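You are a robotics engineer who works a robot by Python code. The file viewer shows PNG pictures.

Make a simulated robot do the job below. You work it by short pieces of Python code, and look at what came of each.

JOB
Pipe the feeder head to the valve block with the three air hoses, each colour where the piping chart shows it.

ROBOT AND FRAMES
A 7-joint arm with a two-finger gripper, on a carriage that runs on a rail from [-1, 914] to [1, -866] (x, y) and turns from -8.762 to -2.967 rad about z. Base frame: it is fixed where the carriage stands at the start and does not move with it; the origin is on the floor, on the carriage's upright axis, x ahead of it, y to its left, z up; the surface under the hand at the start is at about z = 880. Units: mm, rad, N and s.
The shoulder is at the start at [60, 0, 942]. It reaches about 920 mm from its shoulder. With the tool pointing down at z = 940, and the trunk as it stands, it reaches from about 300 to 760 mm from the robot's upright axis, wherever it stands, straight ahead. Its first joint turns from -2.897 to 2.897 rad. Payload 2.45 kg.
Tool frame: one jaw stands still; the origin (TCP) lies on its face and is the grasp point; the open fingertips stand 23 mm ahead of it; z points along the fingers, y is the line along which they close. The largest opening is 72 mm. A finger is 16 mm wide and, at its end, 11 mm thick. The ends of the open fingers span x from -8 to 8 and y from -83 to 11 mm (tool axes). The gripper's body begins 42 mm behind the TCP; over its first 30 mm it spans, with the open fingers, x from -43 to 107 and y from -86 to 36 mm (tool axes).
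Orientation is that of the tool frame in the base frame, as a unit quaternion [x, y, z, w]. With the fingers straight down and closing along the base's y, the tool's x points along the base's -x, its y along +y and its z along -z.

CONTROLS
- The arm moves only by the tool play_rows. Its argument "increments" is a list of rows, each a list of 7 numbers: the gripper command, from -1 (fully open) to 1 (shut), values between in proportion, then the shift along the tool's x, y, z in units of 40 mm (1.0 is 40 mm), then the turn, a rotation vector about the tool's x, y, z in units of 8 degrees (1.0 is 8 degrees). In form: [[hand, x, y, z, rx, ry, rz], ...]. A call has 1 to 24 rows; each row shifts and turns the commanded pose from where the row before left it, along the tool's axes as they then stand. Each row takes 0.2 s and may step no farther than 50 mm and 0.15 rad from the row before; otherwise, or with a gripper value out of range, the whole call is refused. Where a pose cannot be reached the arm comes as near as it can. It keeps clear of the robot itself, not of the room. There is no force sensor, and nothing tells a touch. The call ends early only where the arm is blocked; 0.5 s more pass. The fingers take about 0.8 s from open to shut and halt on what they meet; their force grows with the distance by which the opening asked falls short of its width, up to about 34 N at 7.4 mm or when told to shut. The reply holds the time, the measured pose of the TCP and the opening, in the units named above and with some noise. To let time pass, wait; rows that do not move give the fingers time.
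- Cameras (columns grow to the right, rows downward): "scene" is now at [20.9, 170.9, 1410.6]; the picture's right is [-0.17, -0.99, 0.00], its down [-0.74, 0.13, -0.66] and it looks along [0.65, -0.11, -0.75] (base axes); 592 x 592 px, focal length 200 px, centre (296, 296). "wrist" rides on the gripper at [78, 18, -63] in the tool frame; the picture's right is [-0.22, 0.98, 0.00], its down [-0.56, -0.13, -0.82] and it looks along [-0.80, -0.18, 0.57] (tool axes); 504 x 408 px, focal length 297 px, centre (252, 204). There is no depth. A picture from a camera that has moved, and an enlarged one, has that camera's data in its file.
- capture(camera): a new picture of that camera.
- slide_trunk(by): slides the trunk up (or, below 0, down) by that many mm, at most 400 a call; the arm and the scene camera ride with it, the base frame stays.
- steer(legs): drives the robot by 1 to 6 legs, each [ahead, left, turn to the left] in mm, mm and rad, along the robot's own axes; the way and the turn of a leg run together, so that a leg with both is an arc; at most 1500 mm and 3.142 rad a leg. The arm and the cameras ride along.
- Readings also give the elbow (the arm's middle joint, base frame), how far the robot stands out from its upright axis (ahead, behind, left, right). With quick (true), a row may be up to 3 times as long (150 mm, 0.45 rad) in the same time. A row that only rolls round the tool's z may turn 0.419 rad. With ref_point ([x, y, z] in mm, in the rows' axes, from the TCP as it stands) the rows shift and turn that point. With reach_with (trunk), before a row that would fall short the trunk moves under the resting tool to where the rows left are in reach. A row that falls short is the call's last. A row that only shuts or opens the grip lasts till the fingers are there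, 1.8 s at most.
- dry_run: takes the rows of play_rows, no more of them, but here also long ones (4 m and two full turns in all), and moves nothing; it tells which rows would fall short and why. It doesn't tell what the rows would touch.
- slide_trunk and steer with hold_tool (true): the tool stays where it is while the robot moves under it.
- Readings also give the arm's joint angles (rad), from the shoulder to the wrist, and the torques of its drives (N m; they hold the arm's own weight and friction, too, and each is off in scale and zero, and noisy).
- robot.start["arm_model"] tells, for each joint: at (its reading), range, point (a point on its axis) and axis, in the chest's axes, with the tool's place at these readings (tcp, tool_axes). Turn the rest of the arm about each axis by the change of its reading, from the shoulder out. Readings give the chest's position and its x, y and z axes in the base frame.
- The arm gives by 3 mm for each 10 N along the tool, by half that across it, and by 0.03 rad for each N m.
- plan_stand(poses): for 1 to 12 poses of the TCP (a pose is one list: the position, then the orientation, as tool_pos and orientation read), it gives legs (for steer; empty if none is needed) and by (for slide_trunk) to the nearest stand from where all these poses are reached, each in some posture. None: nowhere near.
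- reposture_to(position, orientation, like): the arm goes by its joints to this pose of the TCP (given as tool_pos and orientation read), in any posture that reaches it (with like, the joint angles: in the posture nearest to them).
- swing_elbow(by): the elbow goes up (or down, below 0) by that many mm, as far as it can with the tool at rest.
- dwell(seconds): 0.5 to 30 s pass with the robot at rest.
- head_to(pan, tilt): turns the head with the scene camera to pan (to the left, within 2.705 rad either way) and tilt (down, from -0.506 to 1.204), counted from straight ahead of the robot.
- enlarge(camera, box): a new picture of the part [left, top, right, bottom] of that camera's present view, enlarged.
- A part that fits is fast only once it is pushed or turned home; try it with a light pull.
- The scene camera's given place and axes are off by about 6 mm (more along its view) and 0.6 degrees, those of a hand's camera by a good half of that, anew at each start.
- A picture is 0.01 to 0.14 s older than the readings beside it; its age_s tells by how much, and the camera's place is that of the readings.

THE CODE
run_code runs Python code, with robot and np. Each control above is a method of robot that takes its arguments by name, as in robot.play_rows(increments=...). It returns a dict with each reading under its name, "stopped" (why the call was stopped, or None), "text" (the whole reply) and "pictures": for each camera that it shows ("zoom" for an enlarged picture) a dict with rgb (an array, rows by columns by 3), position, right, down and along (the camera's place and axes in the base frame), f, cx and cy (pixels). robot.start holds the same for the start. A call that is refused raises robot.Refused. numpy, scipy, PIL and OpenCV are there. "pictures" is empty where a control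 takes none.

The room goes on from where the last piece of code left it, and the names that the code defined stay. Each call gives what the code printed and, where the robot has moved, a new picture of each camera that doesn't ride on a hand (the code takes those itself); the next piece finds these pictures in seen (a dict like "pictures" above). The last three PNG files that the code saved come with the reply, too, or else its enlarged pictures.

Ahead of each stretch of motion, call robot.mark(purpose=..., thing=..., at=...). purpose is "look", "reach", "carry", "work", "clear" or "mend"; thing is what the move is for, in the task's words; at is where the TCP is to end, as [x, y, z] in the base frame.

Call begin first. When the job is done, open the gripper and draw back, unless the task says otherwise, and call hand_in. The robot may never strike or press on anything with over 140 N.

Request:
begin()

```text
The code runs in /workdir/runs/start0.
t: 0.0
tool_pos: [474.9, 7.1, 1238.8]
orientation: [0.0, 1.0, -0.001, 0.0]
finger_gap: 72.0
joint angles: [-0.061, 0.15, -0.056, 1.283, -0.716, 2.112, -0.716]
joint torques: [-0.8, -12.4, 0.19, -11.17, -0.13, 0.01, -0.01]
elbow: [159.5, 5.3, 1338.4]
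trunk travel left (down, up): [-425.0, 165.0]
robot x, y, heading: [1.8, 1.5, 0.0]
stands out: [539.0, 228.0, 1124.0, 1076.0]
chest position: [0.4, 0.4, 942.5]
chest axes: [[1.0, 0.0, 0.0], [0.0, 1.0, 0.0], [0.0, 0.0, 1.0]]
head pan, tilt: [-0.169, 0.848]
at 0 s; pictures: scene
```

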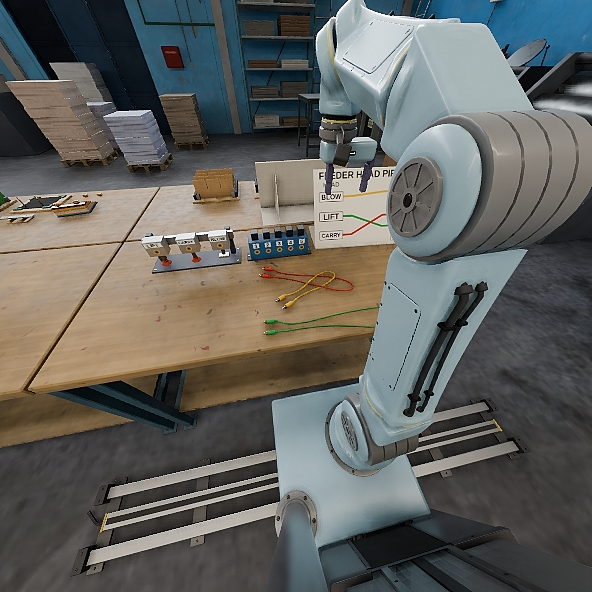

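```python
from PIL import Image
import json
def save(p,name,scale=1):
    im=Image.fromarray(p['rgb'])
    if scale!=1: im=im.resize((int(im.width*scale),int(im.height*scale)),Image.LANCZOS)
    im.save(name)
print(robot.start.keys())
print(robot.start['arm_model'])
w=robot.capture(camera='wrist')
print(w['text'])
W0=w['pictures']['wrist']; save(W0,'w0.png',2)
z=robot.enlarge(camera='scene',box=[130,195,330,295]); Z0=z['pictures']['zoom']; save(Z0,'z0.png')
print({k:v for k,v in Z0.items() if k!='rgb'},Z0['rgb'].shape)
z=robot.enlarge(camera='scene',box=[300,150,420,270]); Z1=z['pictures']['zoom']; save(Z1,'z1.png')
```

```text
dict_keys(['stopped', 'text', 't', 'tool_pos', 'orientation', 'finger_gap', 'joint angles', 'joint torques', 'elbow', 'trunk travel left (down, up)', 'robot x, y, heading', 'stands out', 'chest position', 'chest axes', 'head pan, tilt', 'pictures', 'arm_model'])
{'at': [-0.06161, 0.15062, -0.05585, 1.28334, -0.71558, 2.11255, -0.71611], 'range': [[-2.86234, 2.86234], [-1.46608, 2.05949], [-2.56563, 2.56563], [0.03491, 2.56563], [-2.86234, 2.86234], [-2.86234, 2.86234], [-3.00197, 3.00197]], 'point': [[60.0, 0.0, -168.4], [60.0, 0.0, 0.0], [78.2, 1.1, 120.4], [158.7, 4.0, 395.5], [256.2, 5.0, 447.6], [474.5, 6.7, 477.7], [474.5, 6.7, 407.7]], 'axis': [[0.0, 0.0, -1.0], [-0.0615, 0.9981, 0.0], [0.1498, 0.0092, 0.9887], [-0.0064, 0.9999, -0.0084], [0.9906, 0.0075, 0.1366], [0.5689, 0.653, -0.4999], [0.0002, 0.0003, -1.0]], 'slides': [False, False, False, False, False, False, False], 'tcp': [474.5, 6.7, 296.1], 'tool_axes': [[-1.0, 0.0006, -0.0002], [0.0006, 1.0, 0.0003], [0.0002, 0.0003, -1.0]]}
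taken
{'position': array([  20.9,  170.9, 1410.6]), 'right': array([-0.1678, -0.9858,  0.    ]), 'down': array([-0.74  ,  0.1259, -0.6607]), 'along': array([ 0.6514, -0.1108, -0.7506]), 'f': 590.9, 'cx': 491.4, 'cy': 447.0, 'age_s': 0.1} (592, 592, 3)
at 0 s; pictures: w0.png, z0.png, z1.png
```

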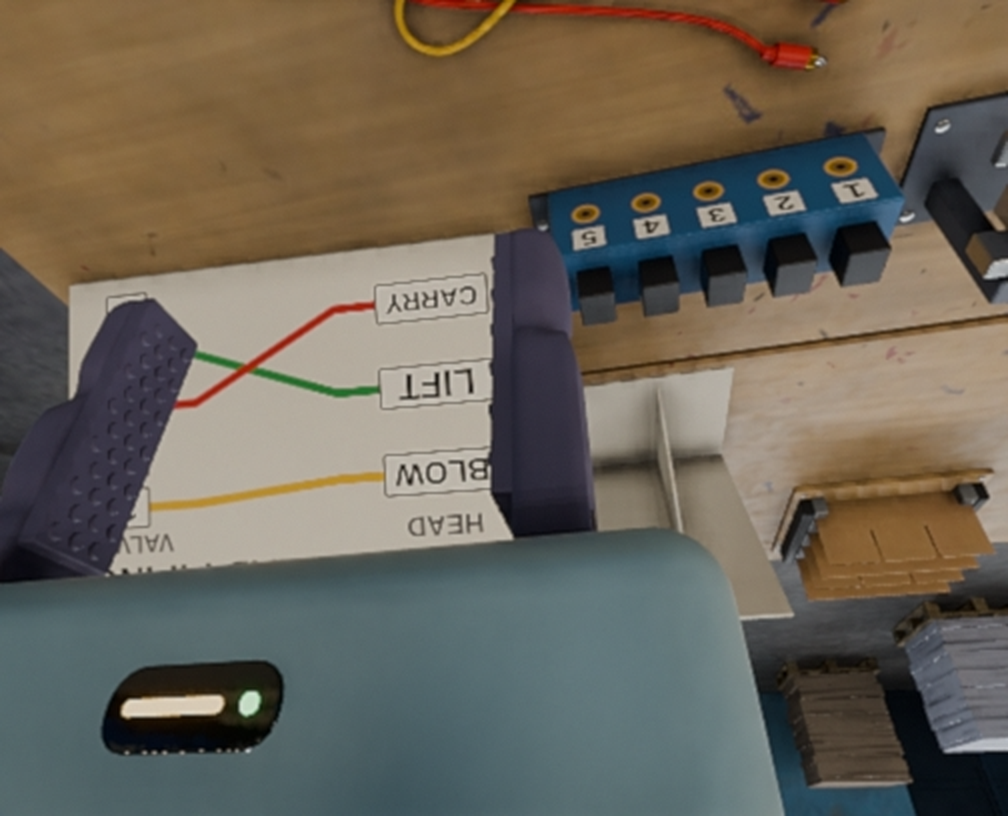

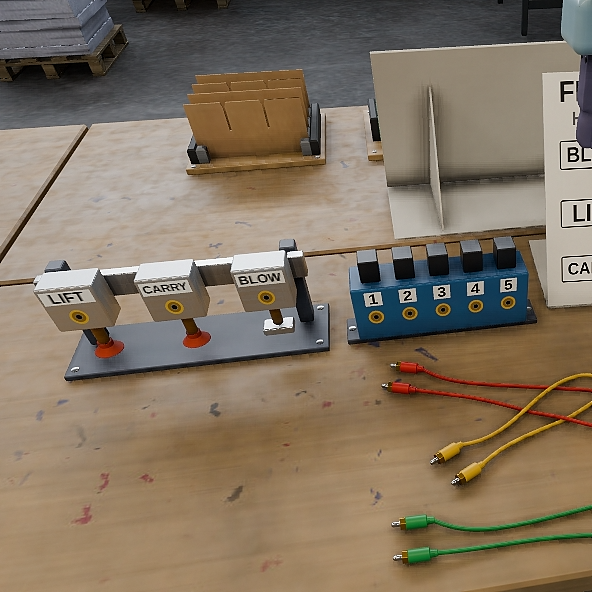

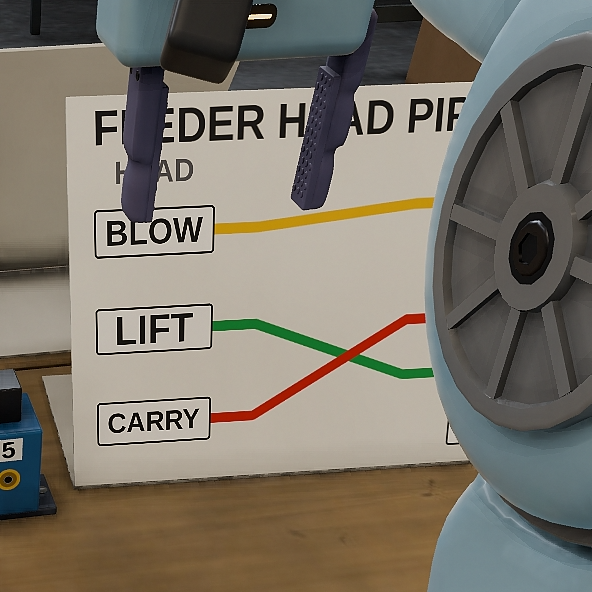

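```python
def zoom(box,name,cam='scene',scale=1):
    z=robot.enlarge(camera=cam,box=box)['pictures']['zoom']; save(z,name,scale); return z
ZH=zoom([138,200,244,306],'zh.png',scale=1.7)
ZV=zoom([230,210,330,310],'zv.png',scale=1.7)
ZP=zoom([250,240,390,380],'zp.png',scale=1.7)
for z in (ZH,ZV,ZP): print({k:v for k,v in z.items() if k!='rgb'},z['rgb'].shape)
print({k:v for k,v in W0.items() if k!='rgb'})
```

```text
{'position': array([  20.9,  170.9, 1410.6]), 'right': array([-0.1678, -0.9858,  0.    ]), 'down': array([-0.74  ,  0.1259, -0.6607]), 'along': array([ 0.6514, -0.1108, -0.7506]), 'f': 1114.8, 'cx': 882.4, 'cy': 536.2, 'age_s': 0.1} (592, 592, 3)
{'position': array([  20.9,  170.9, 1410.6]), 'right': array([-0.1678, -0.9858,  0.    ]), 'down': array([-0.74  ,  0.1259, -0.6607]), 'along': array([ 0.6514, -0.1108, -0.7506]), 'f': 1181.7, 'cx': 390.7, 'cy': 509.1, 'age_s': 0.1} (592, 592, 3)
{'position': array([  20.9,  170.9, 1410.6]), 'right': array([-0.1678, -0.9858,  0.    ]), 'down': array([-0.74  ,  0.1259, -0.6607]), 'along': array([ 0.6514, -0.1108, -0.7506]), 'f': 844.1, 'cx': 194.5, 'cy': 236.8, 'age_s': 0.1} (592, 592, 3)
{'position': array([ 395.3,   24.5, 1300.7]), 'right': array([2.192e-01, 9.757e-01, 8.000e-04]), 'down': array([ 0.5594, -0.1263,  0.8192]), 'along': array([ 0.7994, -0.1791, -0.5735]), 'f': 296.8, 'cx': 252.0, 'cy': 204.0, 'age_s': 0.097}
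at 0 s; pictures: zh.png, zv.png, zp.png
```

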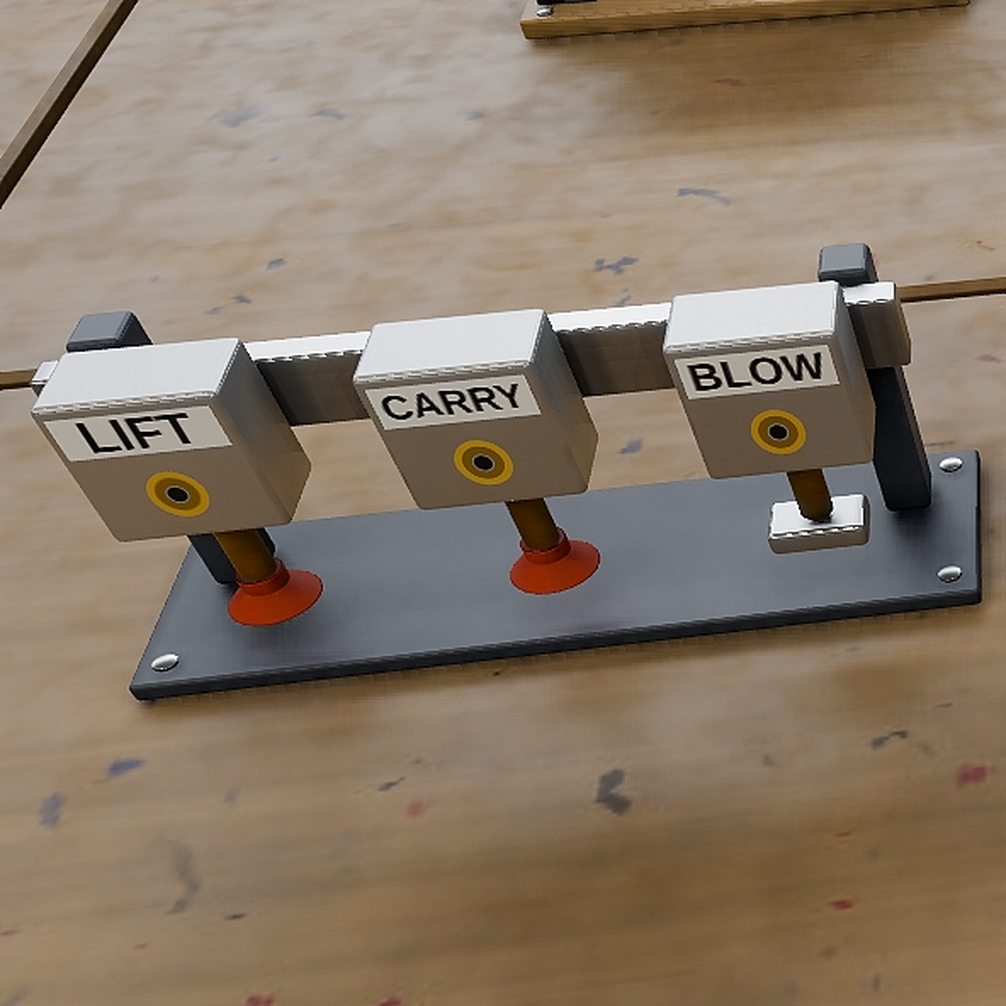

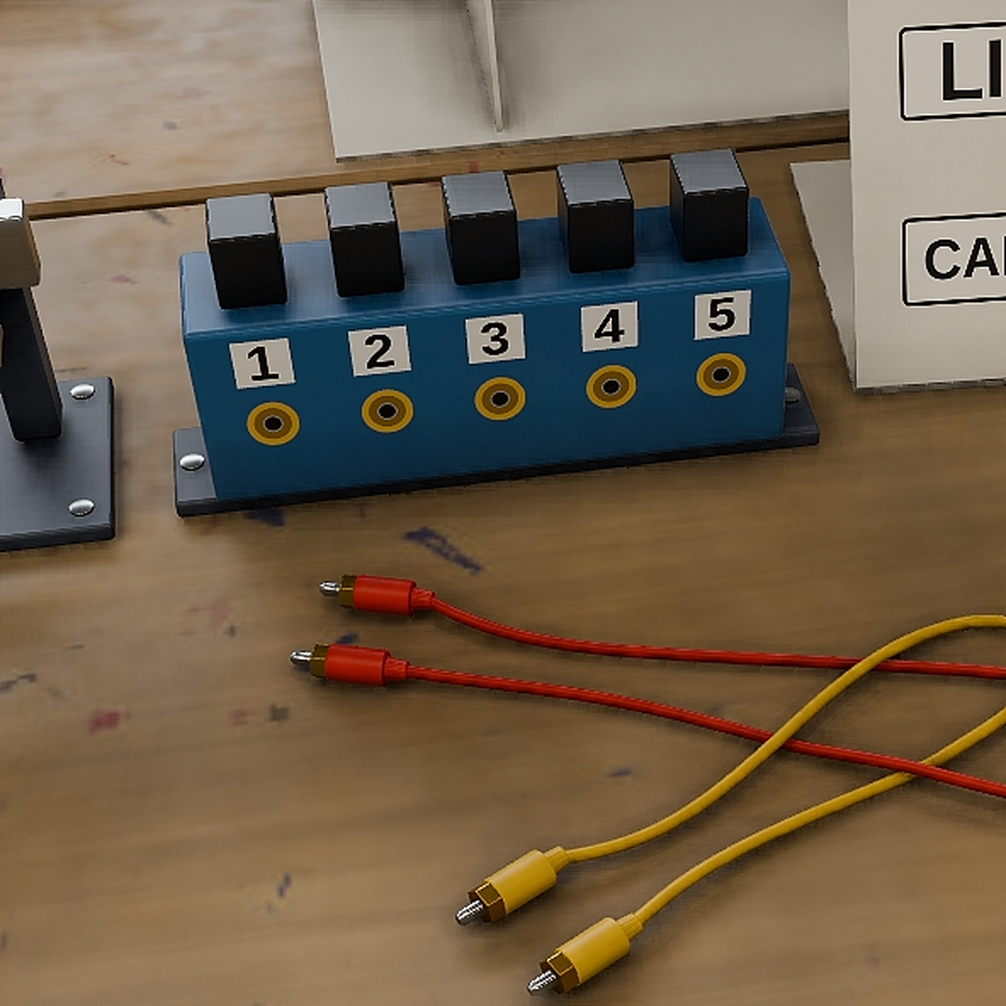

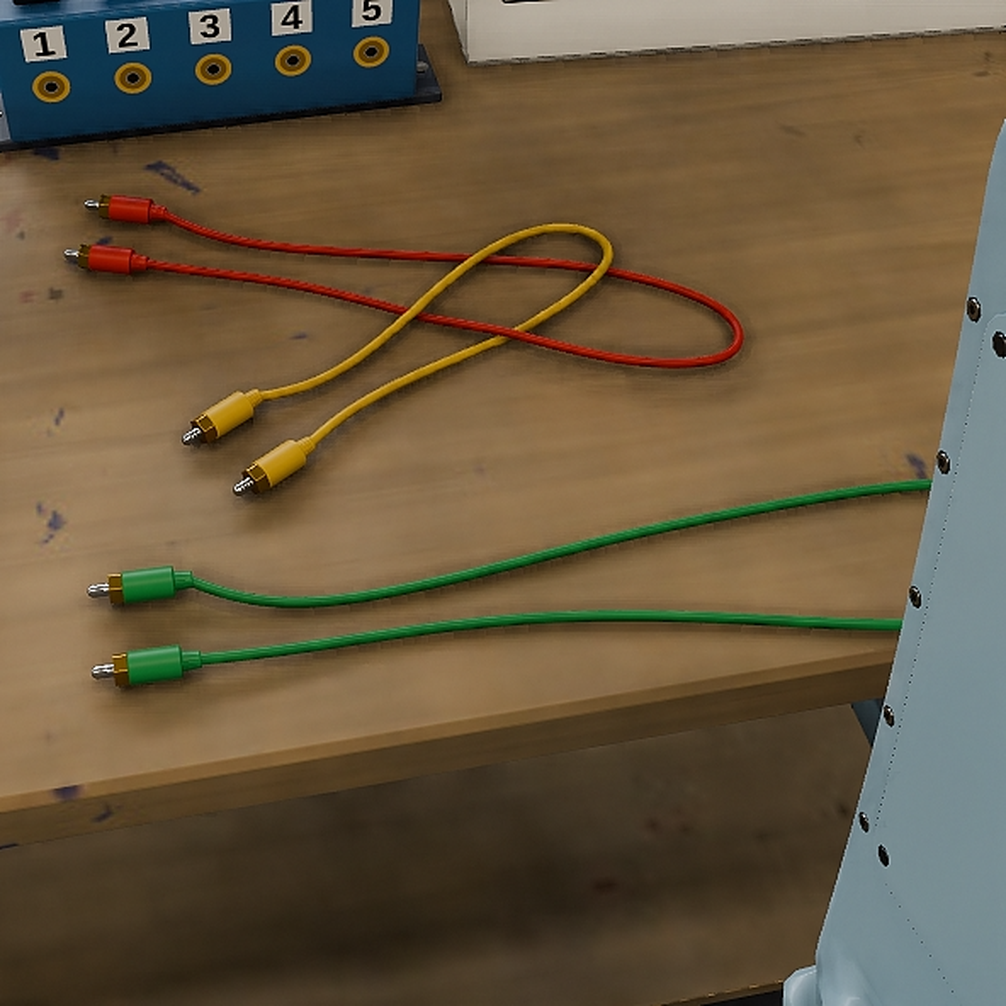

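```python
import cv2
from scipy.spatial.transform import Rotation as Rot
from scipy.optimize import least_squares
np.set_printoptions(precision=2,suppress=True,linewidth=150)
def ray(p,u,v,s=1):
    # u,v in pixel coords of picture scaled by s (edge-based)
    u=u/s; v=v/s
    d=np.array(p['along'])+np.array(p['right'])*(u-p['cx'])/p['f']+np.array(p['down'])*(v-p['cy'])/p['f']
    return np.array(p['position'],float),d/np.linalg.norm(d)
def onz(p,u,v,z,s=1):
    o,d=ray(p,u,v,s); return o+d*(z-o[2])/d[2]
def proj(p,X,s=1):
    d=np.array(X,float)-np.array(p['position']); a=d@np.array(p['along'])
    return np.array([p['cx']+p['f']*(d@np.array(p['right']))/a,p['cy']+p['f']*(d@np.array(p['down']))/a])*s
def tri(rays):
    A=np.zeros((3,3));b=np.zeros(3)
    for o,d in rays:
        M=np.eye(3)-np.outer(d,d);A+=M;b+=M@o
    X=np.linalg.solve(A,b)
    return X,[float(np.linalg.norm(np.cross(X-o,d))) for o,d in rays]
sv=[(273,424),(387,411),(500,398),(611,386),(720,374)]
sw=[(841,166),(773,179),(708,190),(646,202),(585,213)]
for a,b in zip(sv,sw):
    print(tri([ray(ZV,*a,1.7),ray(W0,*b,2)]))
print('red tip',tri([ray(ZV,320,589,1.7),ray(W0,826,62,2)]))
print('plate corner',tri([ray(ZV,177,517,1.7),ray(W0,884,129,2)]))
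print('screw',tri([ray(ZV,82,507,1.7),ray(W0,942,125,2)]))
print('screw',tri([ray(ZV,82,391,1.7),ray(W0,907,216,2)]))
print('stain',tri([ray(ZV,440,548,1.7),ray(W0,742,103,2)]))
for n,(a,b) in dict(r1=((85,204),(150,211)),r2=((65,254),(132,261)),y1=((182,441),(250,401)),y2=((234,490),(302,450)),g1=((88,590),(174,582)),g2=((92,672),(182,661))).items():
    A=onz(ZP,*a,887,1.7);B=onz(ZP,*b,887,1.7);print(n,A,B,np.linalg.norm(A-B),np.degrees(np.arctan2(*(A-B)[1::-1])))
for n,a in dict(fl=(132,698),fr=(981,601),br=(979,455)).items(): print(n,onz(ZH,*a,880,1.7))
for n,a in dict(fl=(177,517),fr=(819,443)).items(): print(n,onz(ZV,*a,880,1.7))
print('edge',onz(ZP,0,808,880,1.7),onz(ZP,890,648,880,1.7))
print('chart',onz(ZP,468,63,880,1.7),onz(ZP,1000,30,880,1.7))
```

```text
(array([690.05, 208.3 , 925.21]), [7.594594310406468, 7.594594310406508])
(array([688.81, 162.68, 927.07]), [7.812817716385677, 7.812817716385839])
(array([684.31, 117.25, 931.45]), [8.074670300476003, 8.074670300476019])
(array([681.2 ,  73.08, 935.02]), [7.7317099590939335, 7.731709959093949])
(array([676.94,  29.46, 939.38]), [7.869506270533606, 7.869506270533531])
red tip (array([632.87, 197.7 , 888.16]), [7.083228633985445, 7.083228633985483])
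plate corner (array([700.67, 254.81, 876.97]), [7.058507071398476, 7.058507071398715])
screw (array([701.13, 291.31, 885.84]), [7.681478566439352, 7.681478566439284])
screw (array([786.2 , 293.92, 882.77]), [7.807706556817132, 7.807706556817304])
stain (array([650.78, 147.59, 886.8 ]), [8.430913284677509, 8.430913284677478])
r1 [642.47 203.1  887.  ] [630.59 168.13 887.  ] 36.93309710550411 71.22677220716133
r2 [603.5  215.92 887.  ] [592.02 181.02 887.  ] 36.743768068199195 71.79053710512177
y1 [463.17 167.28 887.  ] [482.88 132.13 887.  ] 40.30711670948669 119.27954126697021
y2 [429.8  146.58 887.  ] [448.14 111.96 887.  ] 39.18240074986836 117.91155831629547
g1 [385.72 216.16 887.  ] [383.61 178.79 887.  ] 37.427332858653216 86.76157311287322
g2 [344.38 216.87 887.  ] [343.34 179.33 887.  ] 37.555917841234304 88.4173037692196
fl [692.56 631.26 880.  ]
fr [697.11 285.37 880.  ]
br [806.61 287.46 880.  ]
fl [705.4 259.7 880. ]
fr [709.76 -14.09 880.  ]
edge [293.19 256.9  880.  ] [ 303.17 -120.04  880.  ]
chart [744.53 -38.88 880.  ] [ 722.11 -381.93  880.  ]
at 0 s; pictures: none, as the robot has not moved
```

```python
import time
t0=time.time()
for i in range(5):
    w=robot.capture(camera='wrist'); p=w['pictures']['wrist']
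    print(p['position'],np.array(p['along'])*1000,np.array(p['right'])*1000)
print(w.keys(),time.time()-t0)
t0=time.time()
a=zoom([340,0,424,68],'a.png','wrist',2); print(a['rgb'].shape,a['f'],a['cx'],a['cy'],a['position'],time.time()-t0)
b=zoom([0,130,140,300],'b.png','wrist',2); print(b['rgb'].shape,b['f'],b['cx'],b['cy'],b['position'])
c=zoom([255,295,305,345],'c.png','scene',1.7); print(c['rgb'].shape,c['f'],c['cx'],c['cy'],c['position'])
print(robot.dry_run(increments=[[0,0,0,0,0,0,0]]))
```

```text
[ 395.3   24.5 1300.7] [ 799.4 -179.1 -573.5] [219.2 975.7   0.8]
[ 395.3   24.5 1300.7] [ 799.4 -179.1 -573.5] [219.2 975.7   0.8]
[ 395.3   24.5 1300.7] [ 799.4 -179.1 -573.5] [219.2 975.7   0.8]
[ 395.3   24.5 1300.7] [ 799.4 -179.1 -573.5] [219.2 975.7   0.8]
[ 395.3   24.5 1300.7] [ 799.4 -179.1 -573.5] [219.2 975.7   0.8]
dict_keys(['stopped', 'text', 'taken', 'pictures']) 1.9759347438812256
(408, 504, 3) 1780.5 -528.0 1224.0 [ 395.3   24.5 1300.7] 0.6852874755859375
(408, 504, 3) 712.2 604.8 177.6 [ 395.3   24.5 1300.7]
(592, 592, 3) 2363.5 485.4 11.8 [  20.9  170.9 1410.6]
{'stopped': None, 'text': 'every row is in reach', 'every row is in reach': '', 'pictures': {}}
at 0 s; pictures: scene, a.png, b.png, c.png
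```

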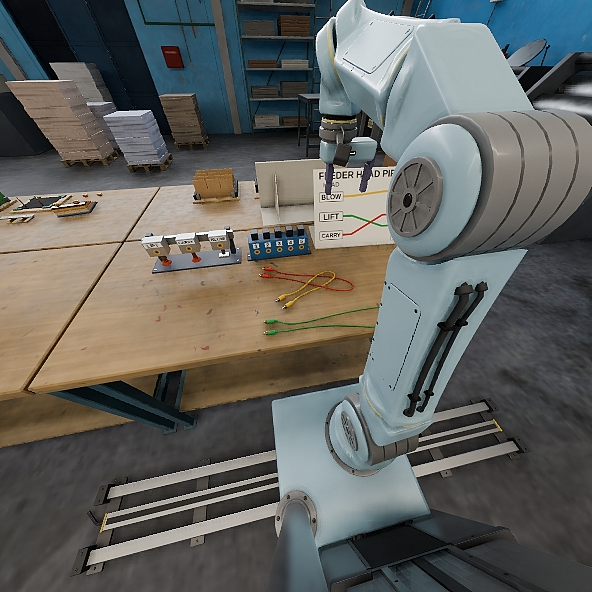

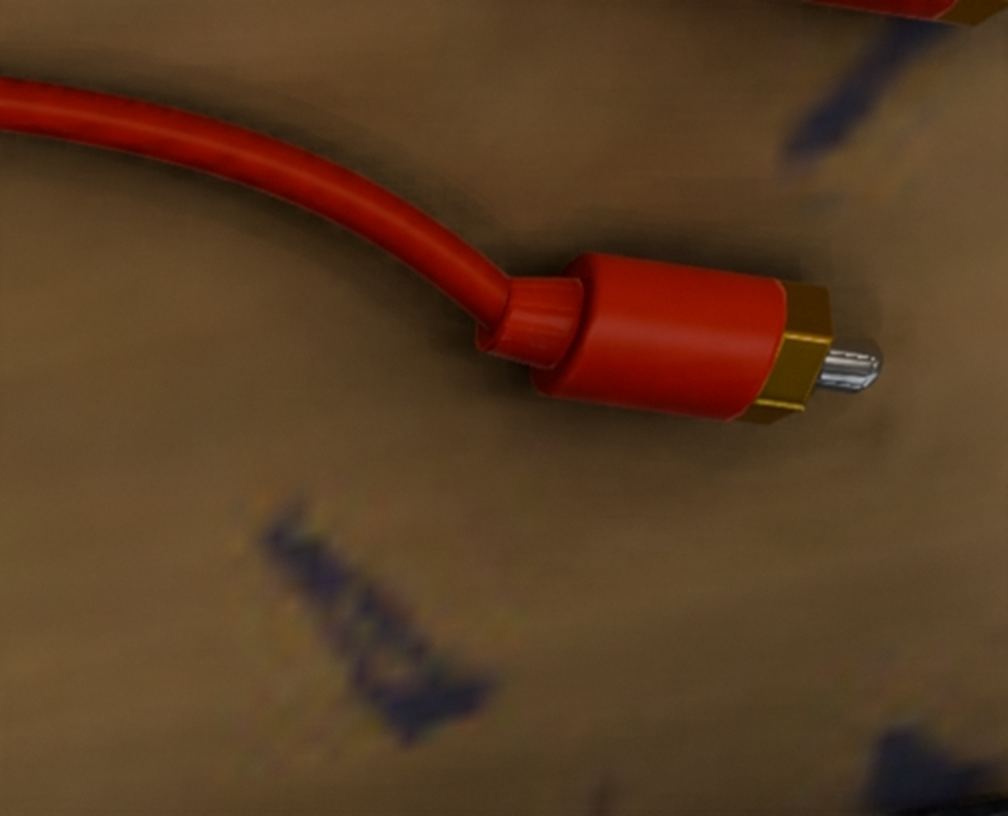

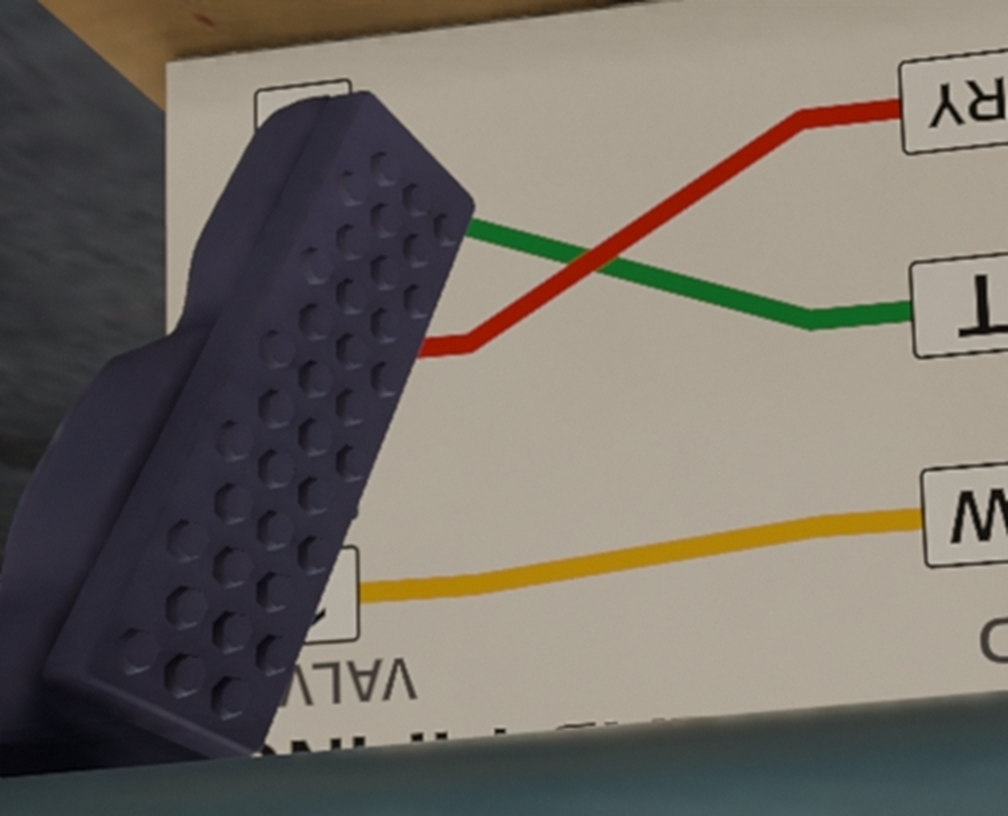

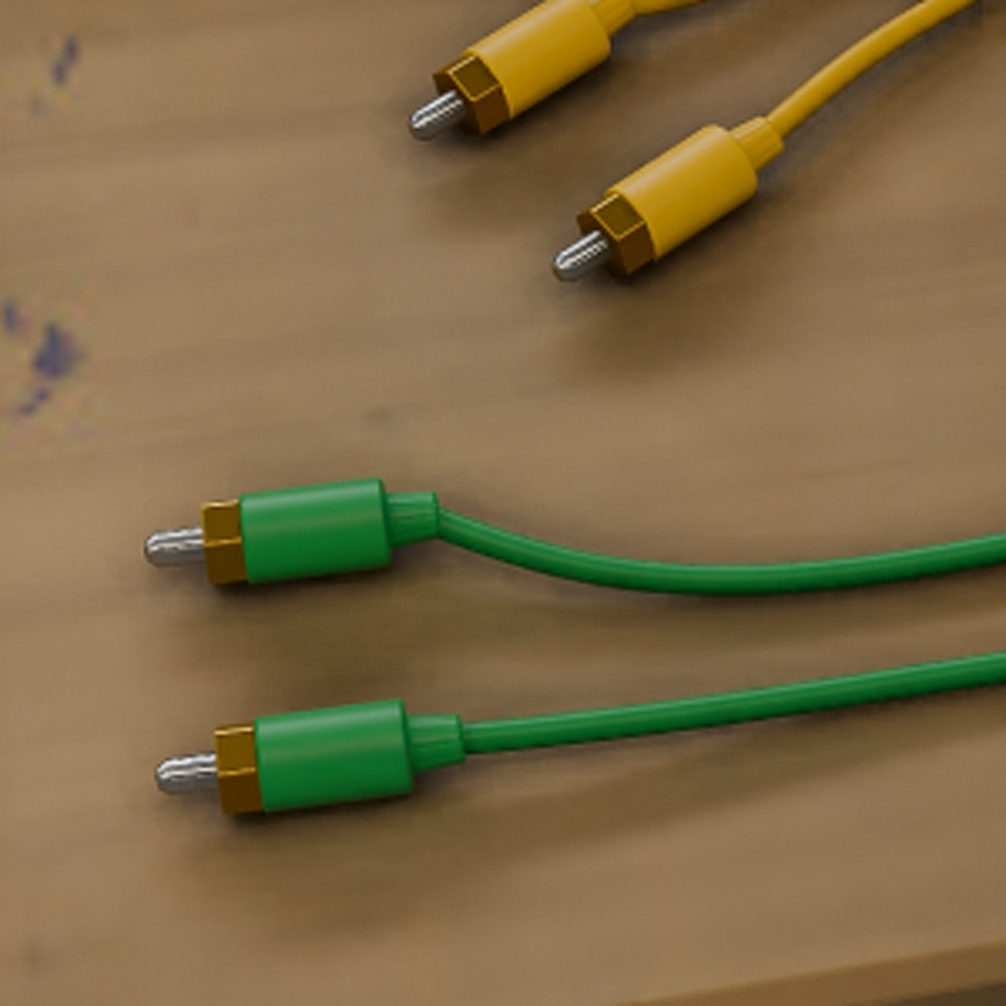

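```python
AM=robot.start['arm_model']
q_at=np.array(AM['at']); PT=np.array(AM['point']); AX=np.array(AM['axis']); AX=AX/np.linalg.norm(AX,axis=1)[:,None]
RNG=np.array(AM['range']); TCP0=np.array(AM['tcp']); R0=Rot.from_matrix(np.array(AM['tool_axes']).T).as_matrix()
def fk(q,chest=(0,0,942.5)):
    R=np.eye(3);t=np.zeros(3);pts=[]
    for i in range(7):
        pts.append(R@PT[i]+t+chest)
        Ri=Rot.from_rotvec(AX[i]*(q[i]-q_at[i])).as_matrix()
        t=t+R@(PT[i]-Ri@PT[i]);R=R@Ri
    return R@TCP0+t+chest,R@R0,np.array(pts)
def ik(p,R,q0,chest=(0,0,942.5),w=0.02):
    def f(q):
        a,b,_=fk(q,np.array(chest));return np.r_[(a-p)/10,Rot.from_matrix(b@R.T).as_rotvec()*30,w*(q-q0)*10]
    s=least_squares(f,np.clip(q0,RNG[:,0]+1e-3,RNG[:,1]-1e-3),bounds=(RNG[:,0],RNG[:,1]))
    a,b,pts=fk(s.x,np.array(chest));return s.x,np.linalg.norm(a-p),np.linalg.norm(Rot.from_matrix(b@R.T).as_rotvec()),pts
def Rplug(yaw,tilt=45):
    # tool axes for a plug pointing along yaw (deg); camera above the plug, fingers forward-down
    y=np.radians(yaw);t=np.radians(tilt)
    f=np.array([np.cos(y),np.sin(y),0]);u=np.array([0,0,1.])
    z=f*np.sin(t)-u*np.cos(t);x=f*np.cos(t)+u*np.sin(t)
    return np.c_[x,np.cross(z,x),z]
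def onx(p,u,v,x,s=1):
    o,d=ray(p,u,v,s); return o+d*(x-o[0])/d[0]
for a in sv: print('valve',onx(ZV,*a,707,1.7))
print('top edge',onx(ZV,186,336,707,1.7),onx(ZV,790,275,710,1.7))
for x in (690,700,710):
  print(x,[onx(ZH,*a,x,1.7) for a in [(177,494),(483,463),(778,432)]])
# head: bar posts
print('post foot',onz(ZH,908,508,886,1.7),onz(ZH,225,583,886,1.7))
for cy in (0,200,260):
    ch=(0,cy,942.5);print('carriage',cy)
    for n,(p,yaw) in dict(r1=((636,185,887),71),r2=((597,198,887),72),y1=((473,150,887),119),y2=((439,130,887),118),g1=((384,197,887),87),g2=((344,197,887),88),
        v1=((690,208,925),0),v4=((690,73,925),0),blow=((690,335,990),0),lift=((690,560,990),0)).items():
        R=Rplug(yaw);P=np.array(p)-R@np.array([0,-7,22.5])
        q0=q_at.copy();q0[6]+=np.radians(180-yaw)
        q,e,er,pts=ik(P,R,q0,ch)
        print(n,q,round(e,1),round(er,3),'elbow',pts[3],'wrist',pts[5])
```

```text
valve [707.   214.25 920.02]
valve [707.   168.24 920.75]
valve [707.   122.12 921.53]
valve [707.    76.33 921.94]
valve [707.    30.83 922.44]
top edge [707.   241.09 964.39] [710.     2.68 963.94]
690 [array([690.  , 565.71, 976.04]), array([690.  , 454.47, 976.82]), array([690.  , 343.59, 978.1 ])]
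700 [array([700.  , 571.61, 969.55]), array([700.  , 458.7 , 970.34]), array([700.  , 346.17, 971.63])]
710 [array([710.  , 577.51, 963.05]), array([710.  , 462.94, 963.86]), array([710.  , 348.75, 965.17])]
post foot [761.8  317.44 886.  ] [757.07 608.54 886.  ]
carriage 0
r1 [-0.03  0.68  0.09  1.69  0.87  0.87  0.93] 0.0 0.0 elbow [ 343.4    11.18 1235.31] wrist [ 595.74   46.24 1031.36]
r2 [-0.13  0.61 -0.02  1.83  1.    0.89  0.8 ] 0.0 0.0 elbow [ 321.43   33.41 1253.49] wrist [ 559.17   58.55 1031.36]
y1 [-0.07  0.59 -0.01  1.88  0.34  1.43  0.23] 0.0 0.0 elbow [ 315.96   16.45 1259.35] wrist [ 549.18   27.19 1031.33]
y2 [-0.04  0.52 -0.04  2.01  0.37  1.39  0.18] 0.0 0.0 elbow [ 295.84    9.02 1274.88] wrist [ 513.03    5.87 1031.33]
g1 [-0.32  0.33 -0.19  2.42  1.13  0.98  0.29] 0.1 0.0 elbow [ 220.92   46.03 1314.2 ] wrist [ 383.57   52.48 1031.36]
g2 [-0.35  0.27 -0.19  2.53  1.19  0.96  0.23] 0.1 0.0 elbow [ 199.87   43.16 1322.96] wrist [ 346.1    52.49 1031.36]
v1 [-0.82  0.68 -0.64  1.71  0.54  0.16  3.  ] 0.0 0.0 elbow [ 267.31  187.71 1239.09] wrist [ 545.72  200.96 1069.35]
v4 [-0.29  0.53 -0.21  1.84  0.29 -0.01  3.  ] 0.0 0.0 elbow [ 290.84   60.03 1273.08] wrist [ 545.72   65.97 1069.37]
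blow [-1.17  0.93 -1.15  1.37  0.64  0.68  3.  ] 0.0 0.0 elbow [ 223.66  293.05 1173.84] wrist [ 545.71  327.96 1134.35]
lift [-1.01  1.57 -2.57  0.73  1.56  1.73  3.  ] 43.3 0.089 elbow [292.73 333.18 974.25] wrist [ 520.75  506.78 1130.37]
carriage 200
r1 [0.31 0.71 0.05 1.61 0.61 1.19 0.7 ] 0.0 0.0 elbow [ 340.92  111.78 1224.42] wrist [ 595.72   46.23 1031.35]
r2 [ 0.26  0.64 -0.03  1.77  0.69  1.19  0.59] 0.0 0.0 elbow [ 323.4   129.54 1245.54] wrist [ 559.15   58.55 1031.35]
y1 [ 0.32  0.64 -0.03  1.77 -0.01  1.69 -0.06] 0.0 0.0 elbow [ 318.67  113.69 1245.52] wrist [ 549.17   27.18 1031.32]
y2 [ 0.36  0.59 -0.06  1.87 -0.01  1.66 -0.11] 0.0 0.0 elbow [ 300.78  106.5  1257.87] wrist [ 513.02    5.87 1031.32]
g1 [ 0.25  0.37 -0.21  2.33  0.58  1.27  0.08] 0.0 0.0 elbow [ 235.57  146.7  1306.52] wrist [ 383.54   52.48 1031.34]
g2 [ 0.27  0.32 -0.24  2.43  0.55  1.25  0.02] 0.0 0.0 elbow [ 216.35  147.56 1315.31] wrist [ 346.06   52.49 1031.35]
v1 [ 0.    0.52  0.    1.86  0.15 -0.02  3.  ] 0.0 0.0 elbow [ 293.61  200.05 1276.57] wrist [ 545.72  200.98 1069.37]
v4 [ 0.55  0.58  0.4   1.79 -0.14  0.05  2.95] 0.0 0.0 elbow [ 282.73   79.84 1262.08] wrist [ 545.72   66.   1069.36]
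blow [-0.65  0.51 -0.55  1.72  0.32  0.24  3.  ] 0.0 0.0 elbow [ 253.68  321.85 1279.87] wrist [ 545.72  327.96 1134.36]
lift [-1.19  1.   -1.23  1.3   0.68  0.77  3.  ] 0.0 0.0 elbow [ 222.63  510.12 1151.2 ] wrist [ 545.71  552.95 1134.35]
carriage 260
r1 [0.42 0.75 0.07 1.52 0.5  1.29 0.67] 0.0 0.0 elbow [ 339.82  137.17 1212.3 ] wrist [ 595.72   46.23 1031.34]
r2 [ 0.38  0.68 -0.    1.69  0.57  1.28  0.56] 0.0 0.0 elbow [ 323.16  154.39 1235.36] wrist [ 559.15   58.55 1031.34]
y1 [ 0.43  0.68 -0.02  1.67 -0.12  1.79 -0.14] 0.0 0.0 elbow [ 319.04  139.84 1233.42] wrist [ 549.17   27.19 1031.31]
y2 [ 0.48  0.64 -0.05  1.76 -0.13  1.75 -0.19] 0.0 0.0 elbow [ 301.48  132.46 1245.15] wrist [ 513.01    5.87 1031.31]
g1 [ 0.41  0.42 -0.2   2.24  0.43  1.36  0.03] 0.0 0.0 elbow [ 239.97  174.01 1298.02] wrist [ 383.53   52.48 1031.34]
g2 [ 0.43  0.37 -0.23  2.34  0.4   1.34 -0.03] 0.0 0.0 elbow [ 222.05  175.67 1306.92] wrist [ 346.06   52.49 1031.34]
v1 [ 0.26  0.53  0.19  1.85  0.01 -0.01  3.  ] 0.0 0.0 elbow [ 291.35  205.85 1273.74] wrist [ 545.72  200.99 1069.36]
v4 [ 0.74  0.65  0.53  1.72 -0.16  0.12  2.81] 0.0 0.0 elbow [ 273.03   91.96 1246.73] wrist [ 545.72   65.99 1069.36]
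blow [-0.38  0.45 -0.33  1.77  0.2   0.19  3.  ] 0.0 0.0 elbow [ 259.73  326.66 1291.56] wrist [ 545.71  327.96 1134.36]
lift [-1.12  0.83 -1.04  1.45  0.58  0.57  3.  ] 0.0 0.0 elbow [ 227.46  526.56 1201.51] wrist [ 545.72  552.96 1134.35]
at 0 s; pictures: none, as the robot has not moved
```

```python
from scipy.spatial.transform import Slerp
ST=dict(p=np.array(robot.start['tool_pos']),R=Rot.from_quat(robot.start['orientation']).as_matrix())
def rows_from(poses,p0,R0_):
    rows=[];p=np.array(p0,float);R=R0_.copy()
    for (pn,Rn,g) in poses:
        d=R.T@(np.array(pn)-p)/40; r=Rot.from_matrix(R.T@Rn).as_rotvec()/np.radians(8)
        rows.append([float(g)]+[float(x) for x in d]+[float(x) for x in r]);p=np.array(pn,float);R=Rn
    return rows
OFF=np.array([0,-7,22.5])
def pose_plug(p,yaw,tilt=45):
    R=Rplug(yaw,tilt);return np.array(p,float)-R@OFF,R
for cy in (120,200,280):
  sh=np.array([0,cy,0])
  for nm,(g,gy,s) in dict(a=((636,185,887),71,(697,122,921)),b=((597,198,887),72,(690,455,972)),c=((473,150,887),119,(697,214,921)),d=((439,130,887),118,(690,345,972)),e=((384,197,887),87,(697,76,921)),f=((344,197,887),88,(690,570,972))).items():
    g=np.array(g)-sh;s=np.array(s)-sh
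    way=[pose_plug(g+[0,0,150],120,25),pose_plug(g+[0,0,60],gy),pose_plug(g,gy),pose_plug(g+[0,0,60],gy),pose_plug((g+s)/2+[-40,0,60],gy/2),pose_plug(s+[-60,0,10],0),pose_plug(s+[-30,0,0],0),pose_plug(s,0),pose_plug(s+[-50,0,50],0),pose_plug(np.array([470,150,980])-sh,90)]
    r=robot.dry_run(increments=rows_from([(a,b,0) for a,b in way],ST['p'],ST['R']))
    print(cy,nm,r['text'])
```

```text
120 a every row is in reach
120 b every row is in reach
120 c every row is in reach
120 d every row is in reach
120 e every row is in reach
120 f every row is in reach
200 a every row is in reach
200 b every row is in reach
200 c every row is in reach
200 d every row is in reach
200 e every row is in reach
200 f every row is in reach
280 a every row is in reach
280 b every row is in reach
280 c every row is in reach
280 d every row is in reach
280 e every row is in reach
280 f every row is in reach
at 0 s; pictures: scene
```

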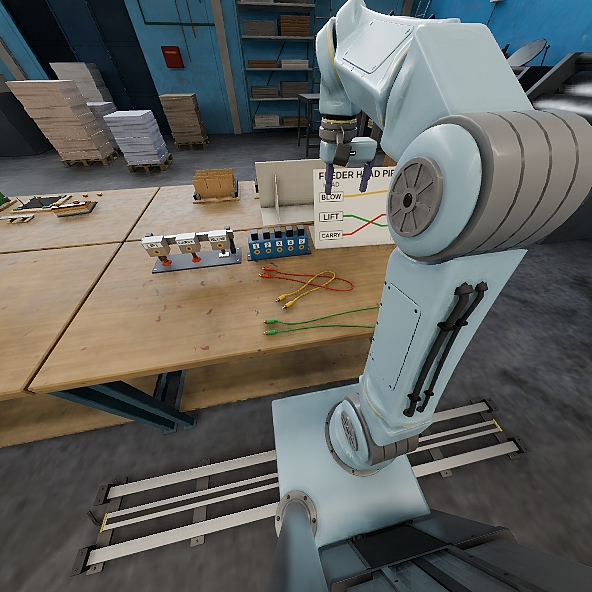

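```python
def mosaic(cam,x0,y0,nx,ny,k):
    W,H=(592,592) if cam=='scene' else (504,408)
    w,h=(W//k,H//k) if cam=='wrist' or k==4 else (100,100)
    rowsI=[];first=None
    for j in range(ny):
        r=[]
        for i in range(nx):
            z=robot.enlarge(camera=cam,box=[x0+i*w,y0+j*h,x0+(i+1)*w,y0+(j+1)*h])['pictures']['zoom']
            if first is None: first=z
            r.append(z['rgb'])
        rowsI.append(np.hstack(r))
    m=dict(first);m['rgb']=np.vstack(rowsI);m['cam']=cam
    return m
VIEWS={}
VIEWS['s0']=mosaic('scene',110,180,3,2,6)
VIEWS['w0']=mosaic('wrist',0,0,4,3,4)
LOG=[]
def note_r(r,tag):
    LOG.append((tag,{k:v for k,v in r.items() if k not in('pictures','text')}))
    print(tag,'stopped:',r['stopped'],'t',r.get('t'),'pos',r.get('tool_pos'),'ori',r.get('orientation'),'gap',r.get('finger_gap'))
    print('   q',r.get('joint angles'),'tau',r.get('joint torques'),'elbow',r.get('elbow'),'base',r.get('robot x, y, heading'),'chest',r.get('chest position'))
robot.mark(purpose='reach',thing='red air hose',at=[475,247,1239])
r=robot.steer(legs=[[0,240,0]]); note_r(r,'steer')
VIEWS['s1']=mosaic('scene',170,180,3,2,6)
VIEWS['w1']=mosaic('wrist',0,0,4,3,4)
save(VIEWS['s1'],'s1.png',0.8);save(VIEWS['w1'],'w1.png',0.6)
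for k in VIEWS: print(k,{a:b for a,b in VIEWS[k].items() if a!='rgb'})
```

```text
steer stopped: None t 2.0 pos [474.8, 249.2, 1237.5] ori [0.0, 1.0, -0.001, 0.0] gap 72.0
   q [-0.061, 0.15, -0.056, 1.283, -0.716, 2.112, -0.716] tau [-0.67, -12.69, 0.54, -11.32, -0.1, 0.08, -0.01] elbow [158.9, 243.6, 1337.9] base [0.8, 238.1, 0.002] chest [-0.1, 240.6, 941.6]
s0 {'position': array([  20.9,  170.9, 1410.6]), 'right': array([-0.17, -0.99,  0.  ]), 'down': array([-0.74,  0.13, -0.66]), 'along': array([ 0.65, -0.11, -0.75]), 'f': 1181.7, 'cx': 1101.1, 'cy': 686.7, 'age_s': 0.1, 'cam': 'scene'}
w0 {'position': array([ 395.3,   24.5, 1300.7]), 'right': array([0.22, 0.98, 0.  ]), 'down': array([ 0.56, -0.13,  0.82]), 'along': array([ 0.8 , -0.18, -0.57]), 'f': 1187.0, 'cx': 1008.0, 'cy': 816.0, 'age_s': 0.097, 'cam': 'wrist'}
s1 {'position': array([  20.5,  411.5, 1410.6]), 'right': array([-0.17, -0.99,  0.  ]), 'down': array([-0.74,  0.12, -0.66]), 'along': array([ 0.65, -0.11, -0.75]), 'f': 1181.7, 'cx': 745.9, 'cy': 686.7, 'age_s': 0.084, 'cam': 'scene'}
w1 {'position': array([ 394.9,  265.2, 1301.7]), 'right': array([0.22, 0.98, 0.  ]), 'down': array([ 0.56, -0.12,  0.82]), 'along': array([ 0.8 , -0.18, -0.57]), 'f': 1187.0, 'cx': 1008.0, 'cy': 816.0, 'age_s': 0.115, 'cam': 'wrist'}
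at 2 s; pictures: scene, s1.png, w1.png
```

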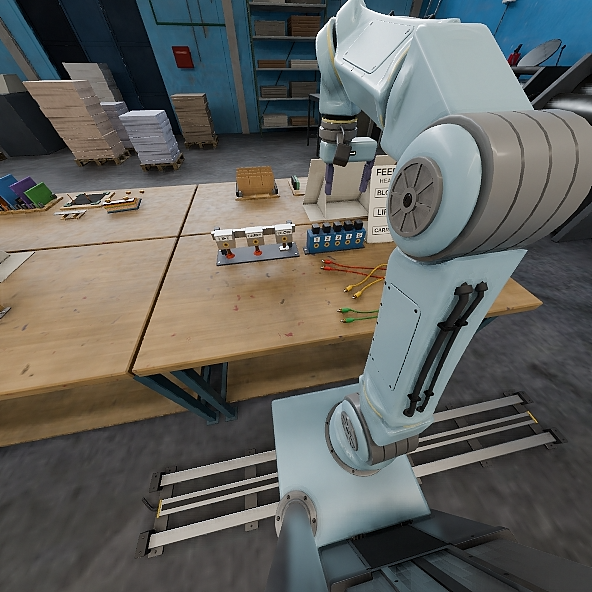

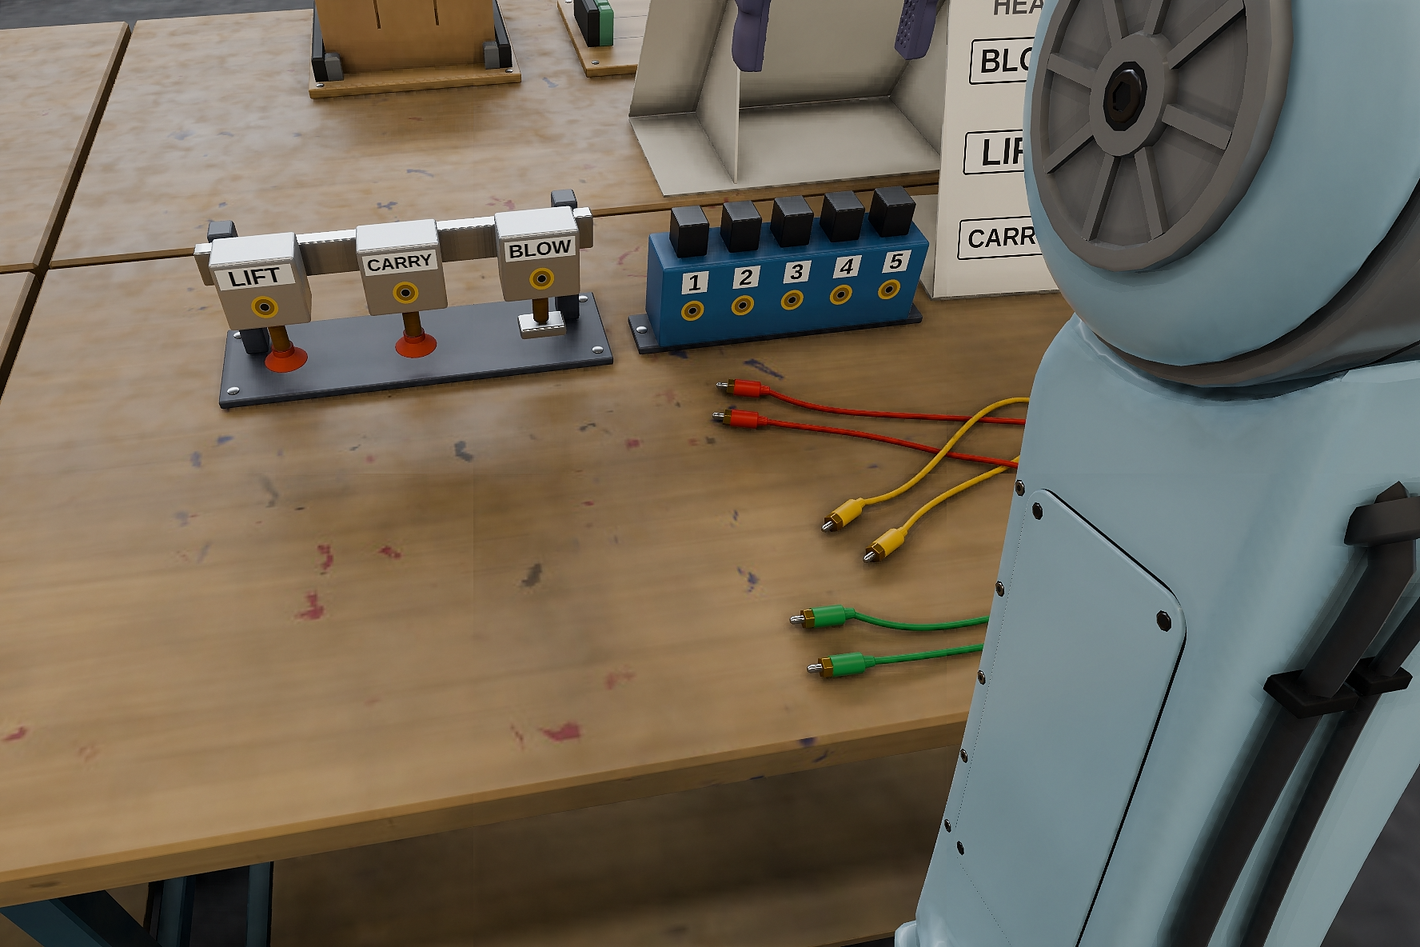

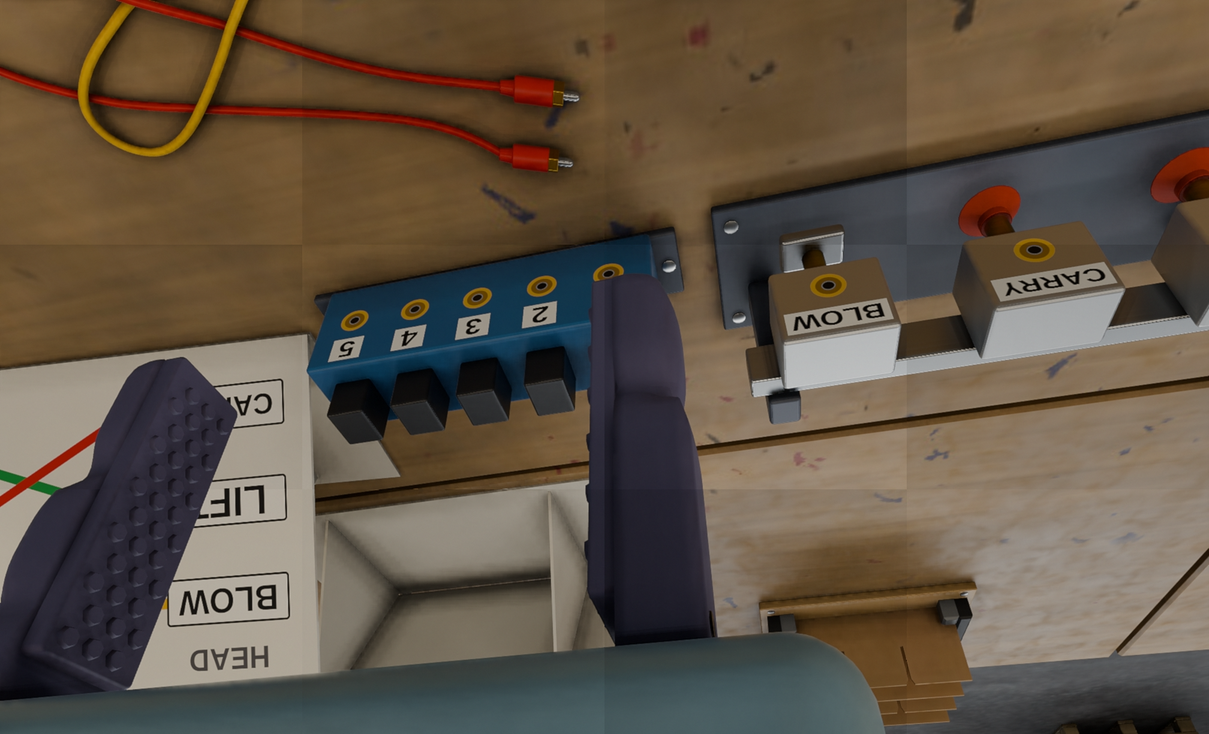

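```python
np.set_printoptions(precision=4)
for k in VIEWS: print(k,VIEWS[k]['position'],VIEWS[k]['right'],VIEWS[k]['down'],VIEWS[k]['along'])
def camR(p): return Rot.from_matrix(np.c_[p['right'],p['down'],p['along']]).as_matrix()
for (tag,rd,v) in (('start',robot.start,VIEWS['w0']),('steer',LOG[0][1],VIEWS['w1'])):
    R=Rot.from_quat(rd['orientation']).as_matrix()
    print(R.T@(v['position']-np.array(rd['tool_pos'])),(R.T@camR(v)).T.ravel())
np.set_printoptions(precision=2)
RC=Rot.from_quat(robot.start['orientation']).as_matrix().T@camR(VIEWS['w0']); TC=np.array([78,18,-63.])
def wcam(p,R):
    M=R@RC; return dict(position=p+R@TC,right=M[:,0],down=M[:,1],along=M[:,2],f=296.8,cx=252,cy=204)
def onplane(p,u,v,P0,n,s=1):
    o,d=ray(p,u,v,s);return o+d*((np.array(P0)-o)@n)/(d@n)
print(tri([ray(W0,376,306,2),ray(Z1,211,418)]),tri([ray(W0,385,478,2),ray(Z1,214,229)]))
c5=onplane(W0,126,305,(725,-330,880),np.array([1,0,-0.2]),2);c1=onplane(W0,128,508,(725,-330,880),np.array([1,0,-0.2]),2);print(c5,c1)
P0=np.array([474.6,247.6,1238.8]);Rs=Rot.from_quat([0,1,-0.001,0]).as_matrix()
P1,R1=pose_plug((636,187,887+55),71)
sl=Slerp([0,1],Rot.from_matrix([Rs,R1]))
for s in np.arange(0.1,1.01,0.1):
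    p=P0+(P1-P0)*s;R=sl(s).as_matrix();c=wcam(p,R)
    print(round(s,1),p,[proj(c,X).round() for X in (c5,c1,(707,122,921),(700,346,972),(700,571,970),(636,187,887))])
```

```text
s0 [  20.9  170.9 1410.6] [-0.1678 -0.9858  0.    ] [-0.74    0.1259 -0.6607] [ 0.6514 -0.1108 -0.7506]
w0 [ 395.3   24.5 1300.7] [0.2192 0.9757 0.0008] [ 0.5594 -0.1263  0.8192] [ 0.7994 -0.1791 -0.5735]
s1 [  20.5  411.5 1410.6] [-0.1661 -0.9861  0.0001] [-0.7402  0.1246 -0.6607] [ 0.6515 -0.1099 -0.7506]
w1 [ 394.9  265.2 1301.7] [0.2168 0.9762 0.0006] [ 0.5585 -0.1246  0.8201] [ 0.8007 -0.1774 -0.5722]
[ 79.6     17.2762 -61.9347] [-0.2192  0.9757 -0.0027 -0.5594 -0.128  -0.819  -0.7994 -0.178   0.5738]
[ 79.9     15.8716 -64.2319] [-0.2168  0.9762 -0.0026 -0.5585 -0.1262 -0.8199 -0.8007 -0.1763  0.5726]
(array([ 703.65, -143.4 ,  965.19]), [4.580243856466532, 4.580243856466617]) (array([ 715.65, -122.59, 1113.6 ]), [4.777390284438414, 4.777390284438629])
[ 725.18 -431.85  880.9 ] [ 766.28 -377.75 1086.4 ]
0.1 [ 490.88  239.81 1210.71] [array([  8., 233.]), array([ -1., 329.]), array([227., 158.]), array([383., 123.]), array([602.,  45.]), array([245.,  93.])]
0.2 [ 507.17  232.02 1182.62] [array([ 51., 286.]), array([ 49., 386.]), array([248., 179.]), array([414., 111.]), array([680., -34.]), array([256., 109.])]
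0.3 [ 523.45  224.22 1154.53] [array([ 94., 335.]), array([100., 443.]), array([271., 197.]), array([447.,  88.]), array([ 775., -164.]), array([267., 122.])]
0.4 [ 539.74  216.43 1126.44] [array([140., 380.]), array([156., 503.]), array([297., 211.]), array([481.,  50.]), array([ 890., -381.]), array([278., 131.])]
0.5 [ 556.02  208.64 1098.35] [array([190., 424.]), array([221., 572.]), array([324., 221.]), array([513.,  -9.]), array([1025., -757.]), array([288., 136.])]
0.6 [ 572.3   200.85 1070.27] [array([247., 472.]), array([303., 661.]), array([353., 226.]), array([535., -97.]), array([ 1149., -1425.]), array([295., 139.])]
0.7 [ 588.59  193.05 1042.18] [array([315., 525.]), array([421., 795.]), array([383., 228.]), array([ 534., -222.]), array([ 1136., -2560.]), array([298., 140.])]
0.8 [ 604.87  185.26 1014.09] [array([405., 593.]), array([ 631., 1045.]), array([412., 224.]), array([ 484., -390.]), array([  664., -3901.]), array([293., 139.])]
0.9 [621.15 177.47 986.  ] [array([535., 690.]), array([1211., 1767.]), array([439., 215.]), array([ 347., -586.]), array([ -246., -3994.]), array([280., 140.])]
1.0 [637.44 169.68 957.91] [array([765., 860.]), array([-170830., -218219.]), array([458., 202.]), array([  96., -748.]), array([ -777., -2724.]), array([254., 146.])]
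at 2 s; pictures: none, as the robot has not moved
```

```python
c5=np.array([705,-365,935]);c1=np.array([718,-350,1120])
print(proj(W0,c5),proj(W0,c1))
c5=onplane(W0,126,305,(700,-330,930),np.array([1,0,-0.08]),2);c1=onplane(W0,128,508,(700,-330,930),np.array([1,0,-0.08]),2);print(c5,c1)
for yaw in (-15,-25):
  for pit in (10,15):
    R=(Rot.from_euler('y',-pit,degrees=True)*Rot.from_euler('z',yaw,degrees=True)).as_matrix()@Rs
    p=np.array([515,232,1195.]);c=wcam(p,R)
    print(yaw,pit,[proj(c,X).round() for X in (c5,c1,(707,76,921),(707,214,921),(700,346,972),(700,458,970),(636,187,887))])
```

```text
[ 76.06 160.56] [ 47.88 259.24]
[ 698.76 -395.31  914.52] [ 714.89 -322.02 1116.09]
-15 10 [array([ 12., 193.]), array([ 15., 287.]), array([202., 109.]), array([290.,  67.]), array([413.,  40.]), array([549., -21.]), array([243.,  14.])]
-15 15 [array([  0., 181.]), array([ 13., 277.]), array([192.,  90.]), array([281.,  44.]), array([408.,  14.]), array([549., -54.]), array([231., -13.])]
-25 10 [array([ 70., 214.]), array([ 79., 299.]), array([227., 114.]), array([308.,  59.]), array([438.,   7.]), array([599., -94.]), array([255.,  14.])]
-25 15 [array([ 59., 205.]), array([ 76., 289.]), array([215.,  97.]), array([297.,  38.]), array([429., -20.]), array([ 593., -132.]), array([240., -10.])]
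at 2 s; pictures: none, as the robot has not moved
```

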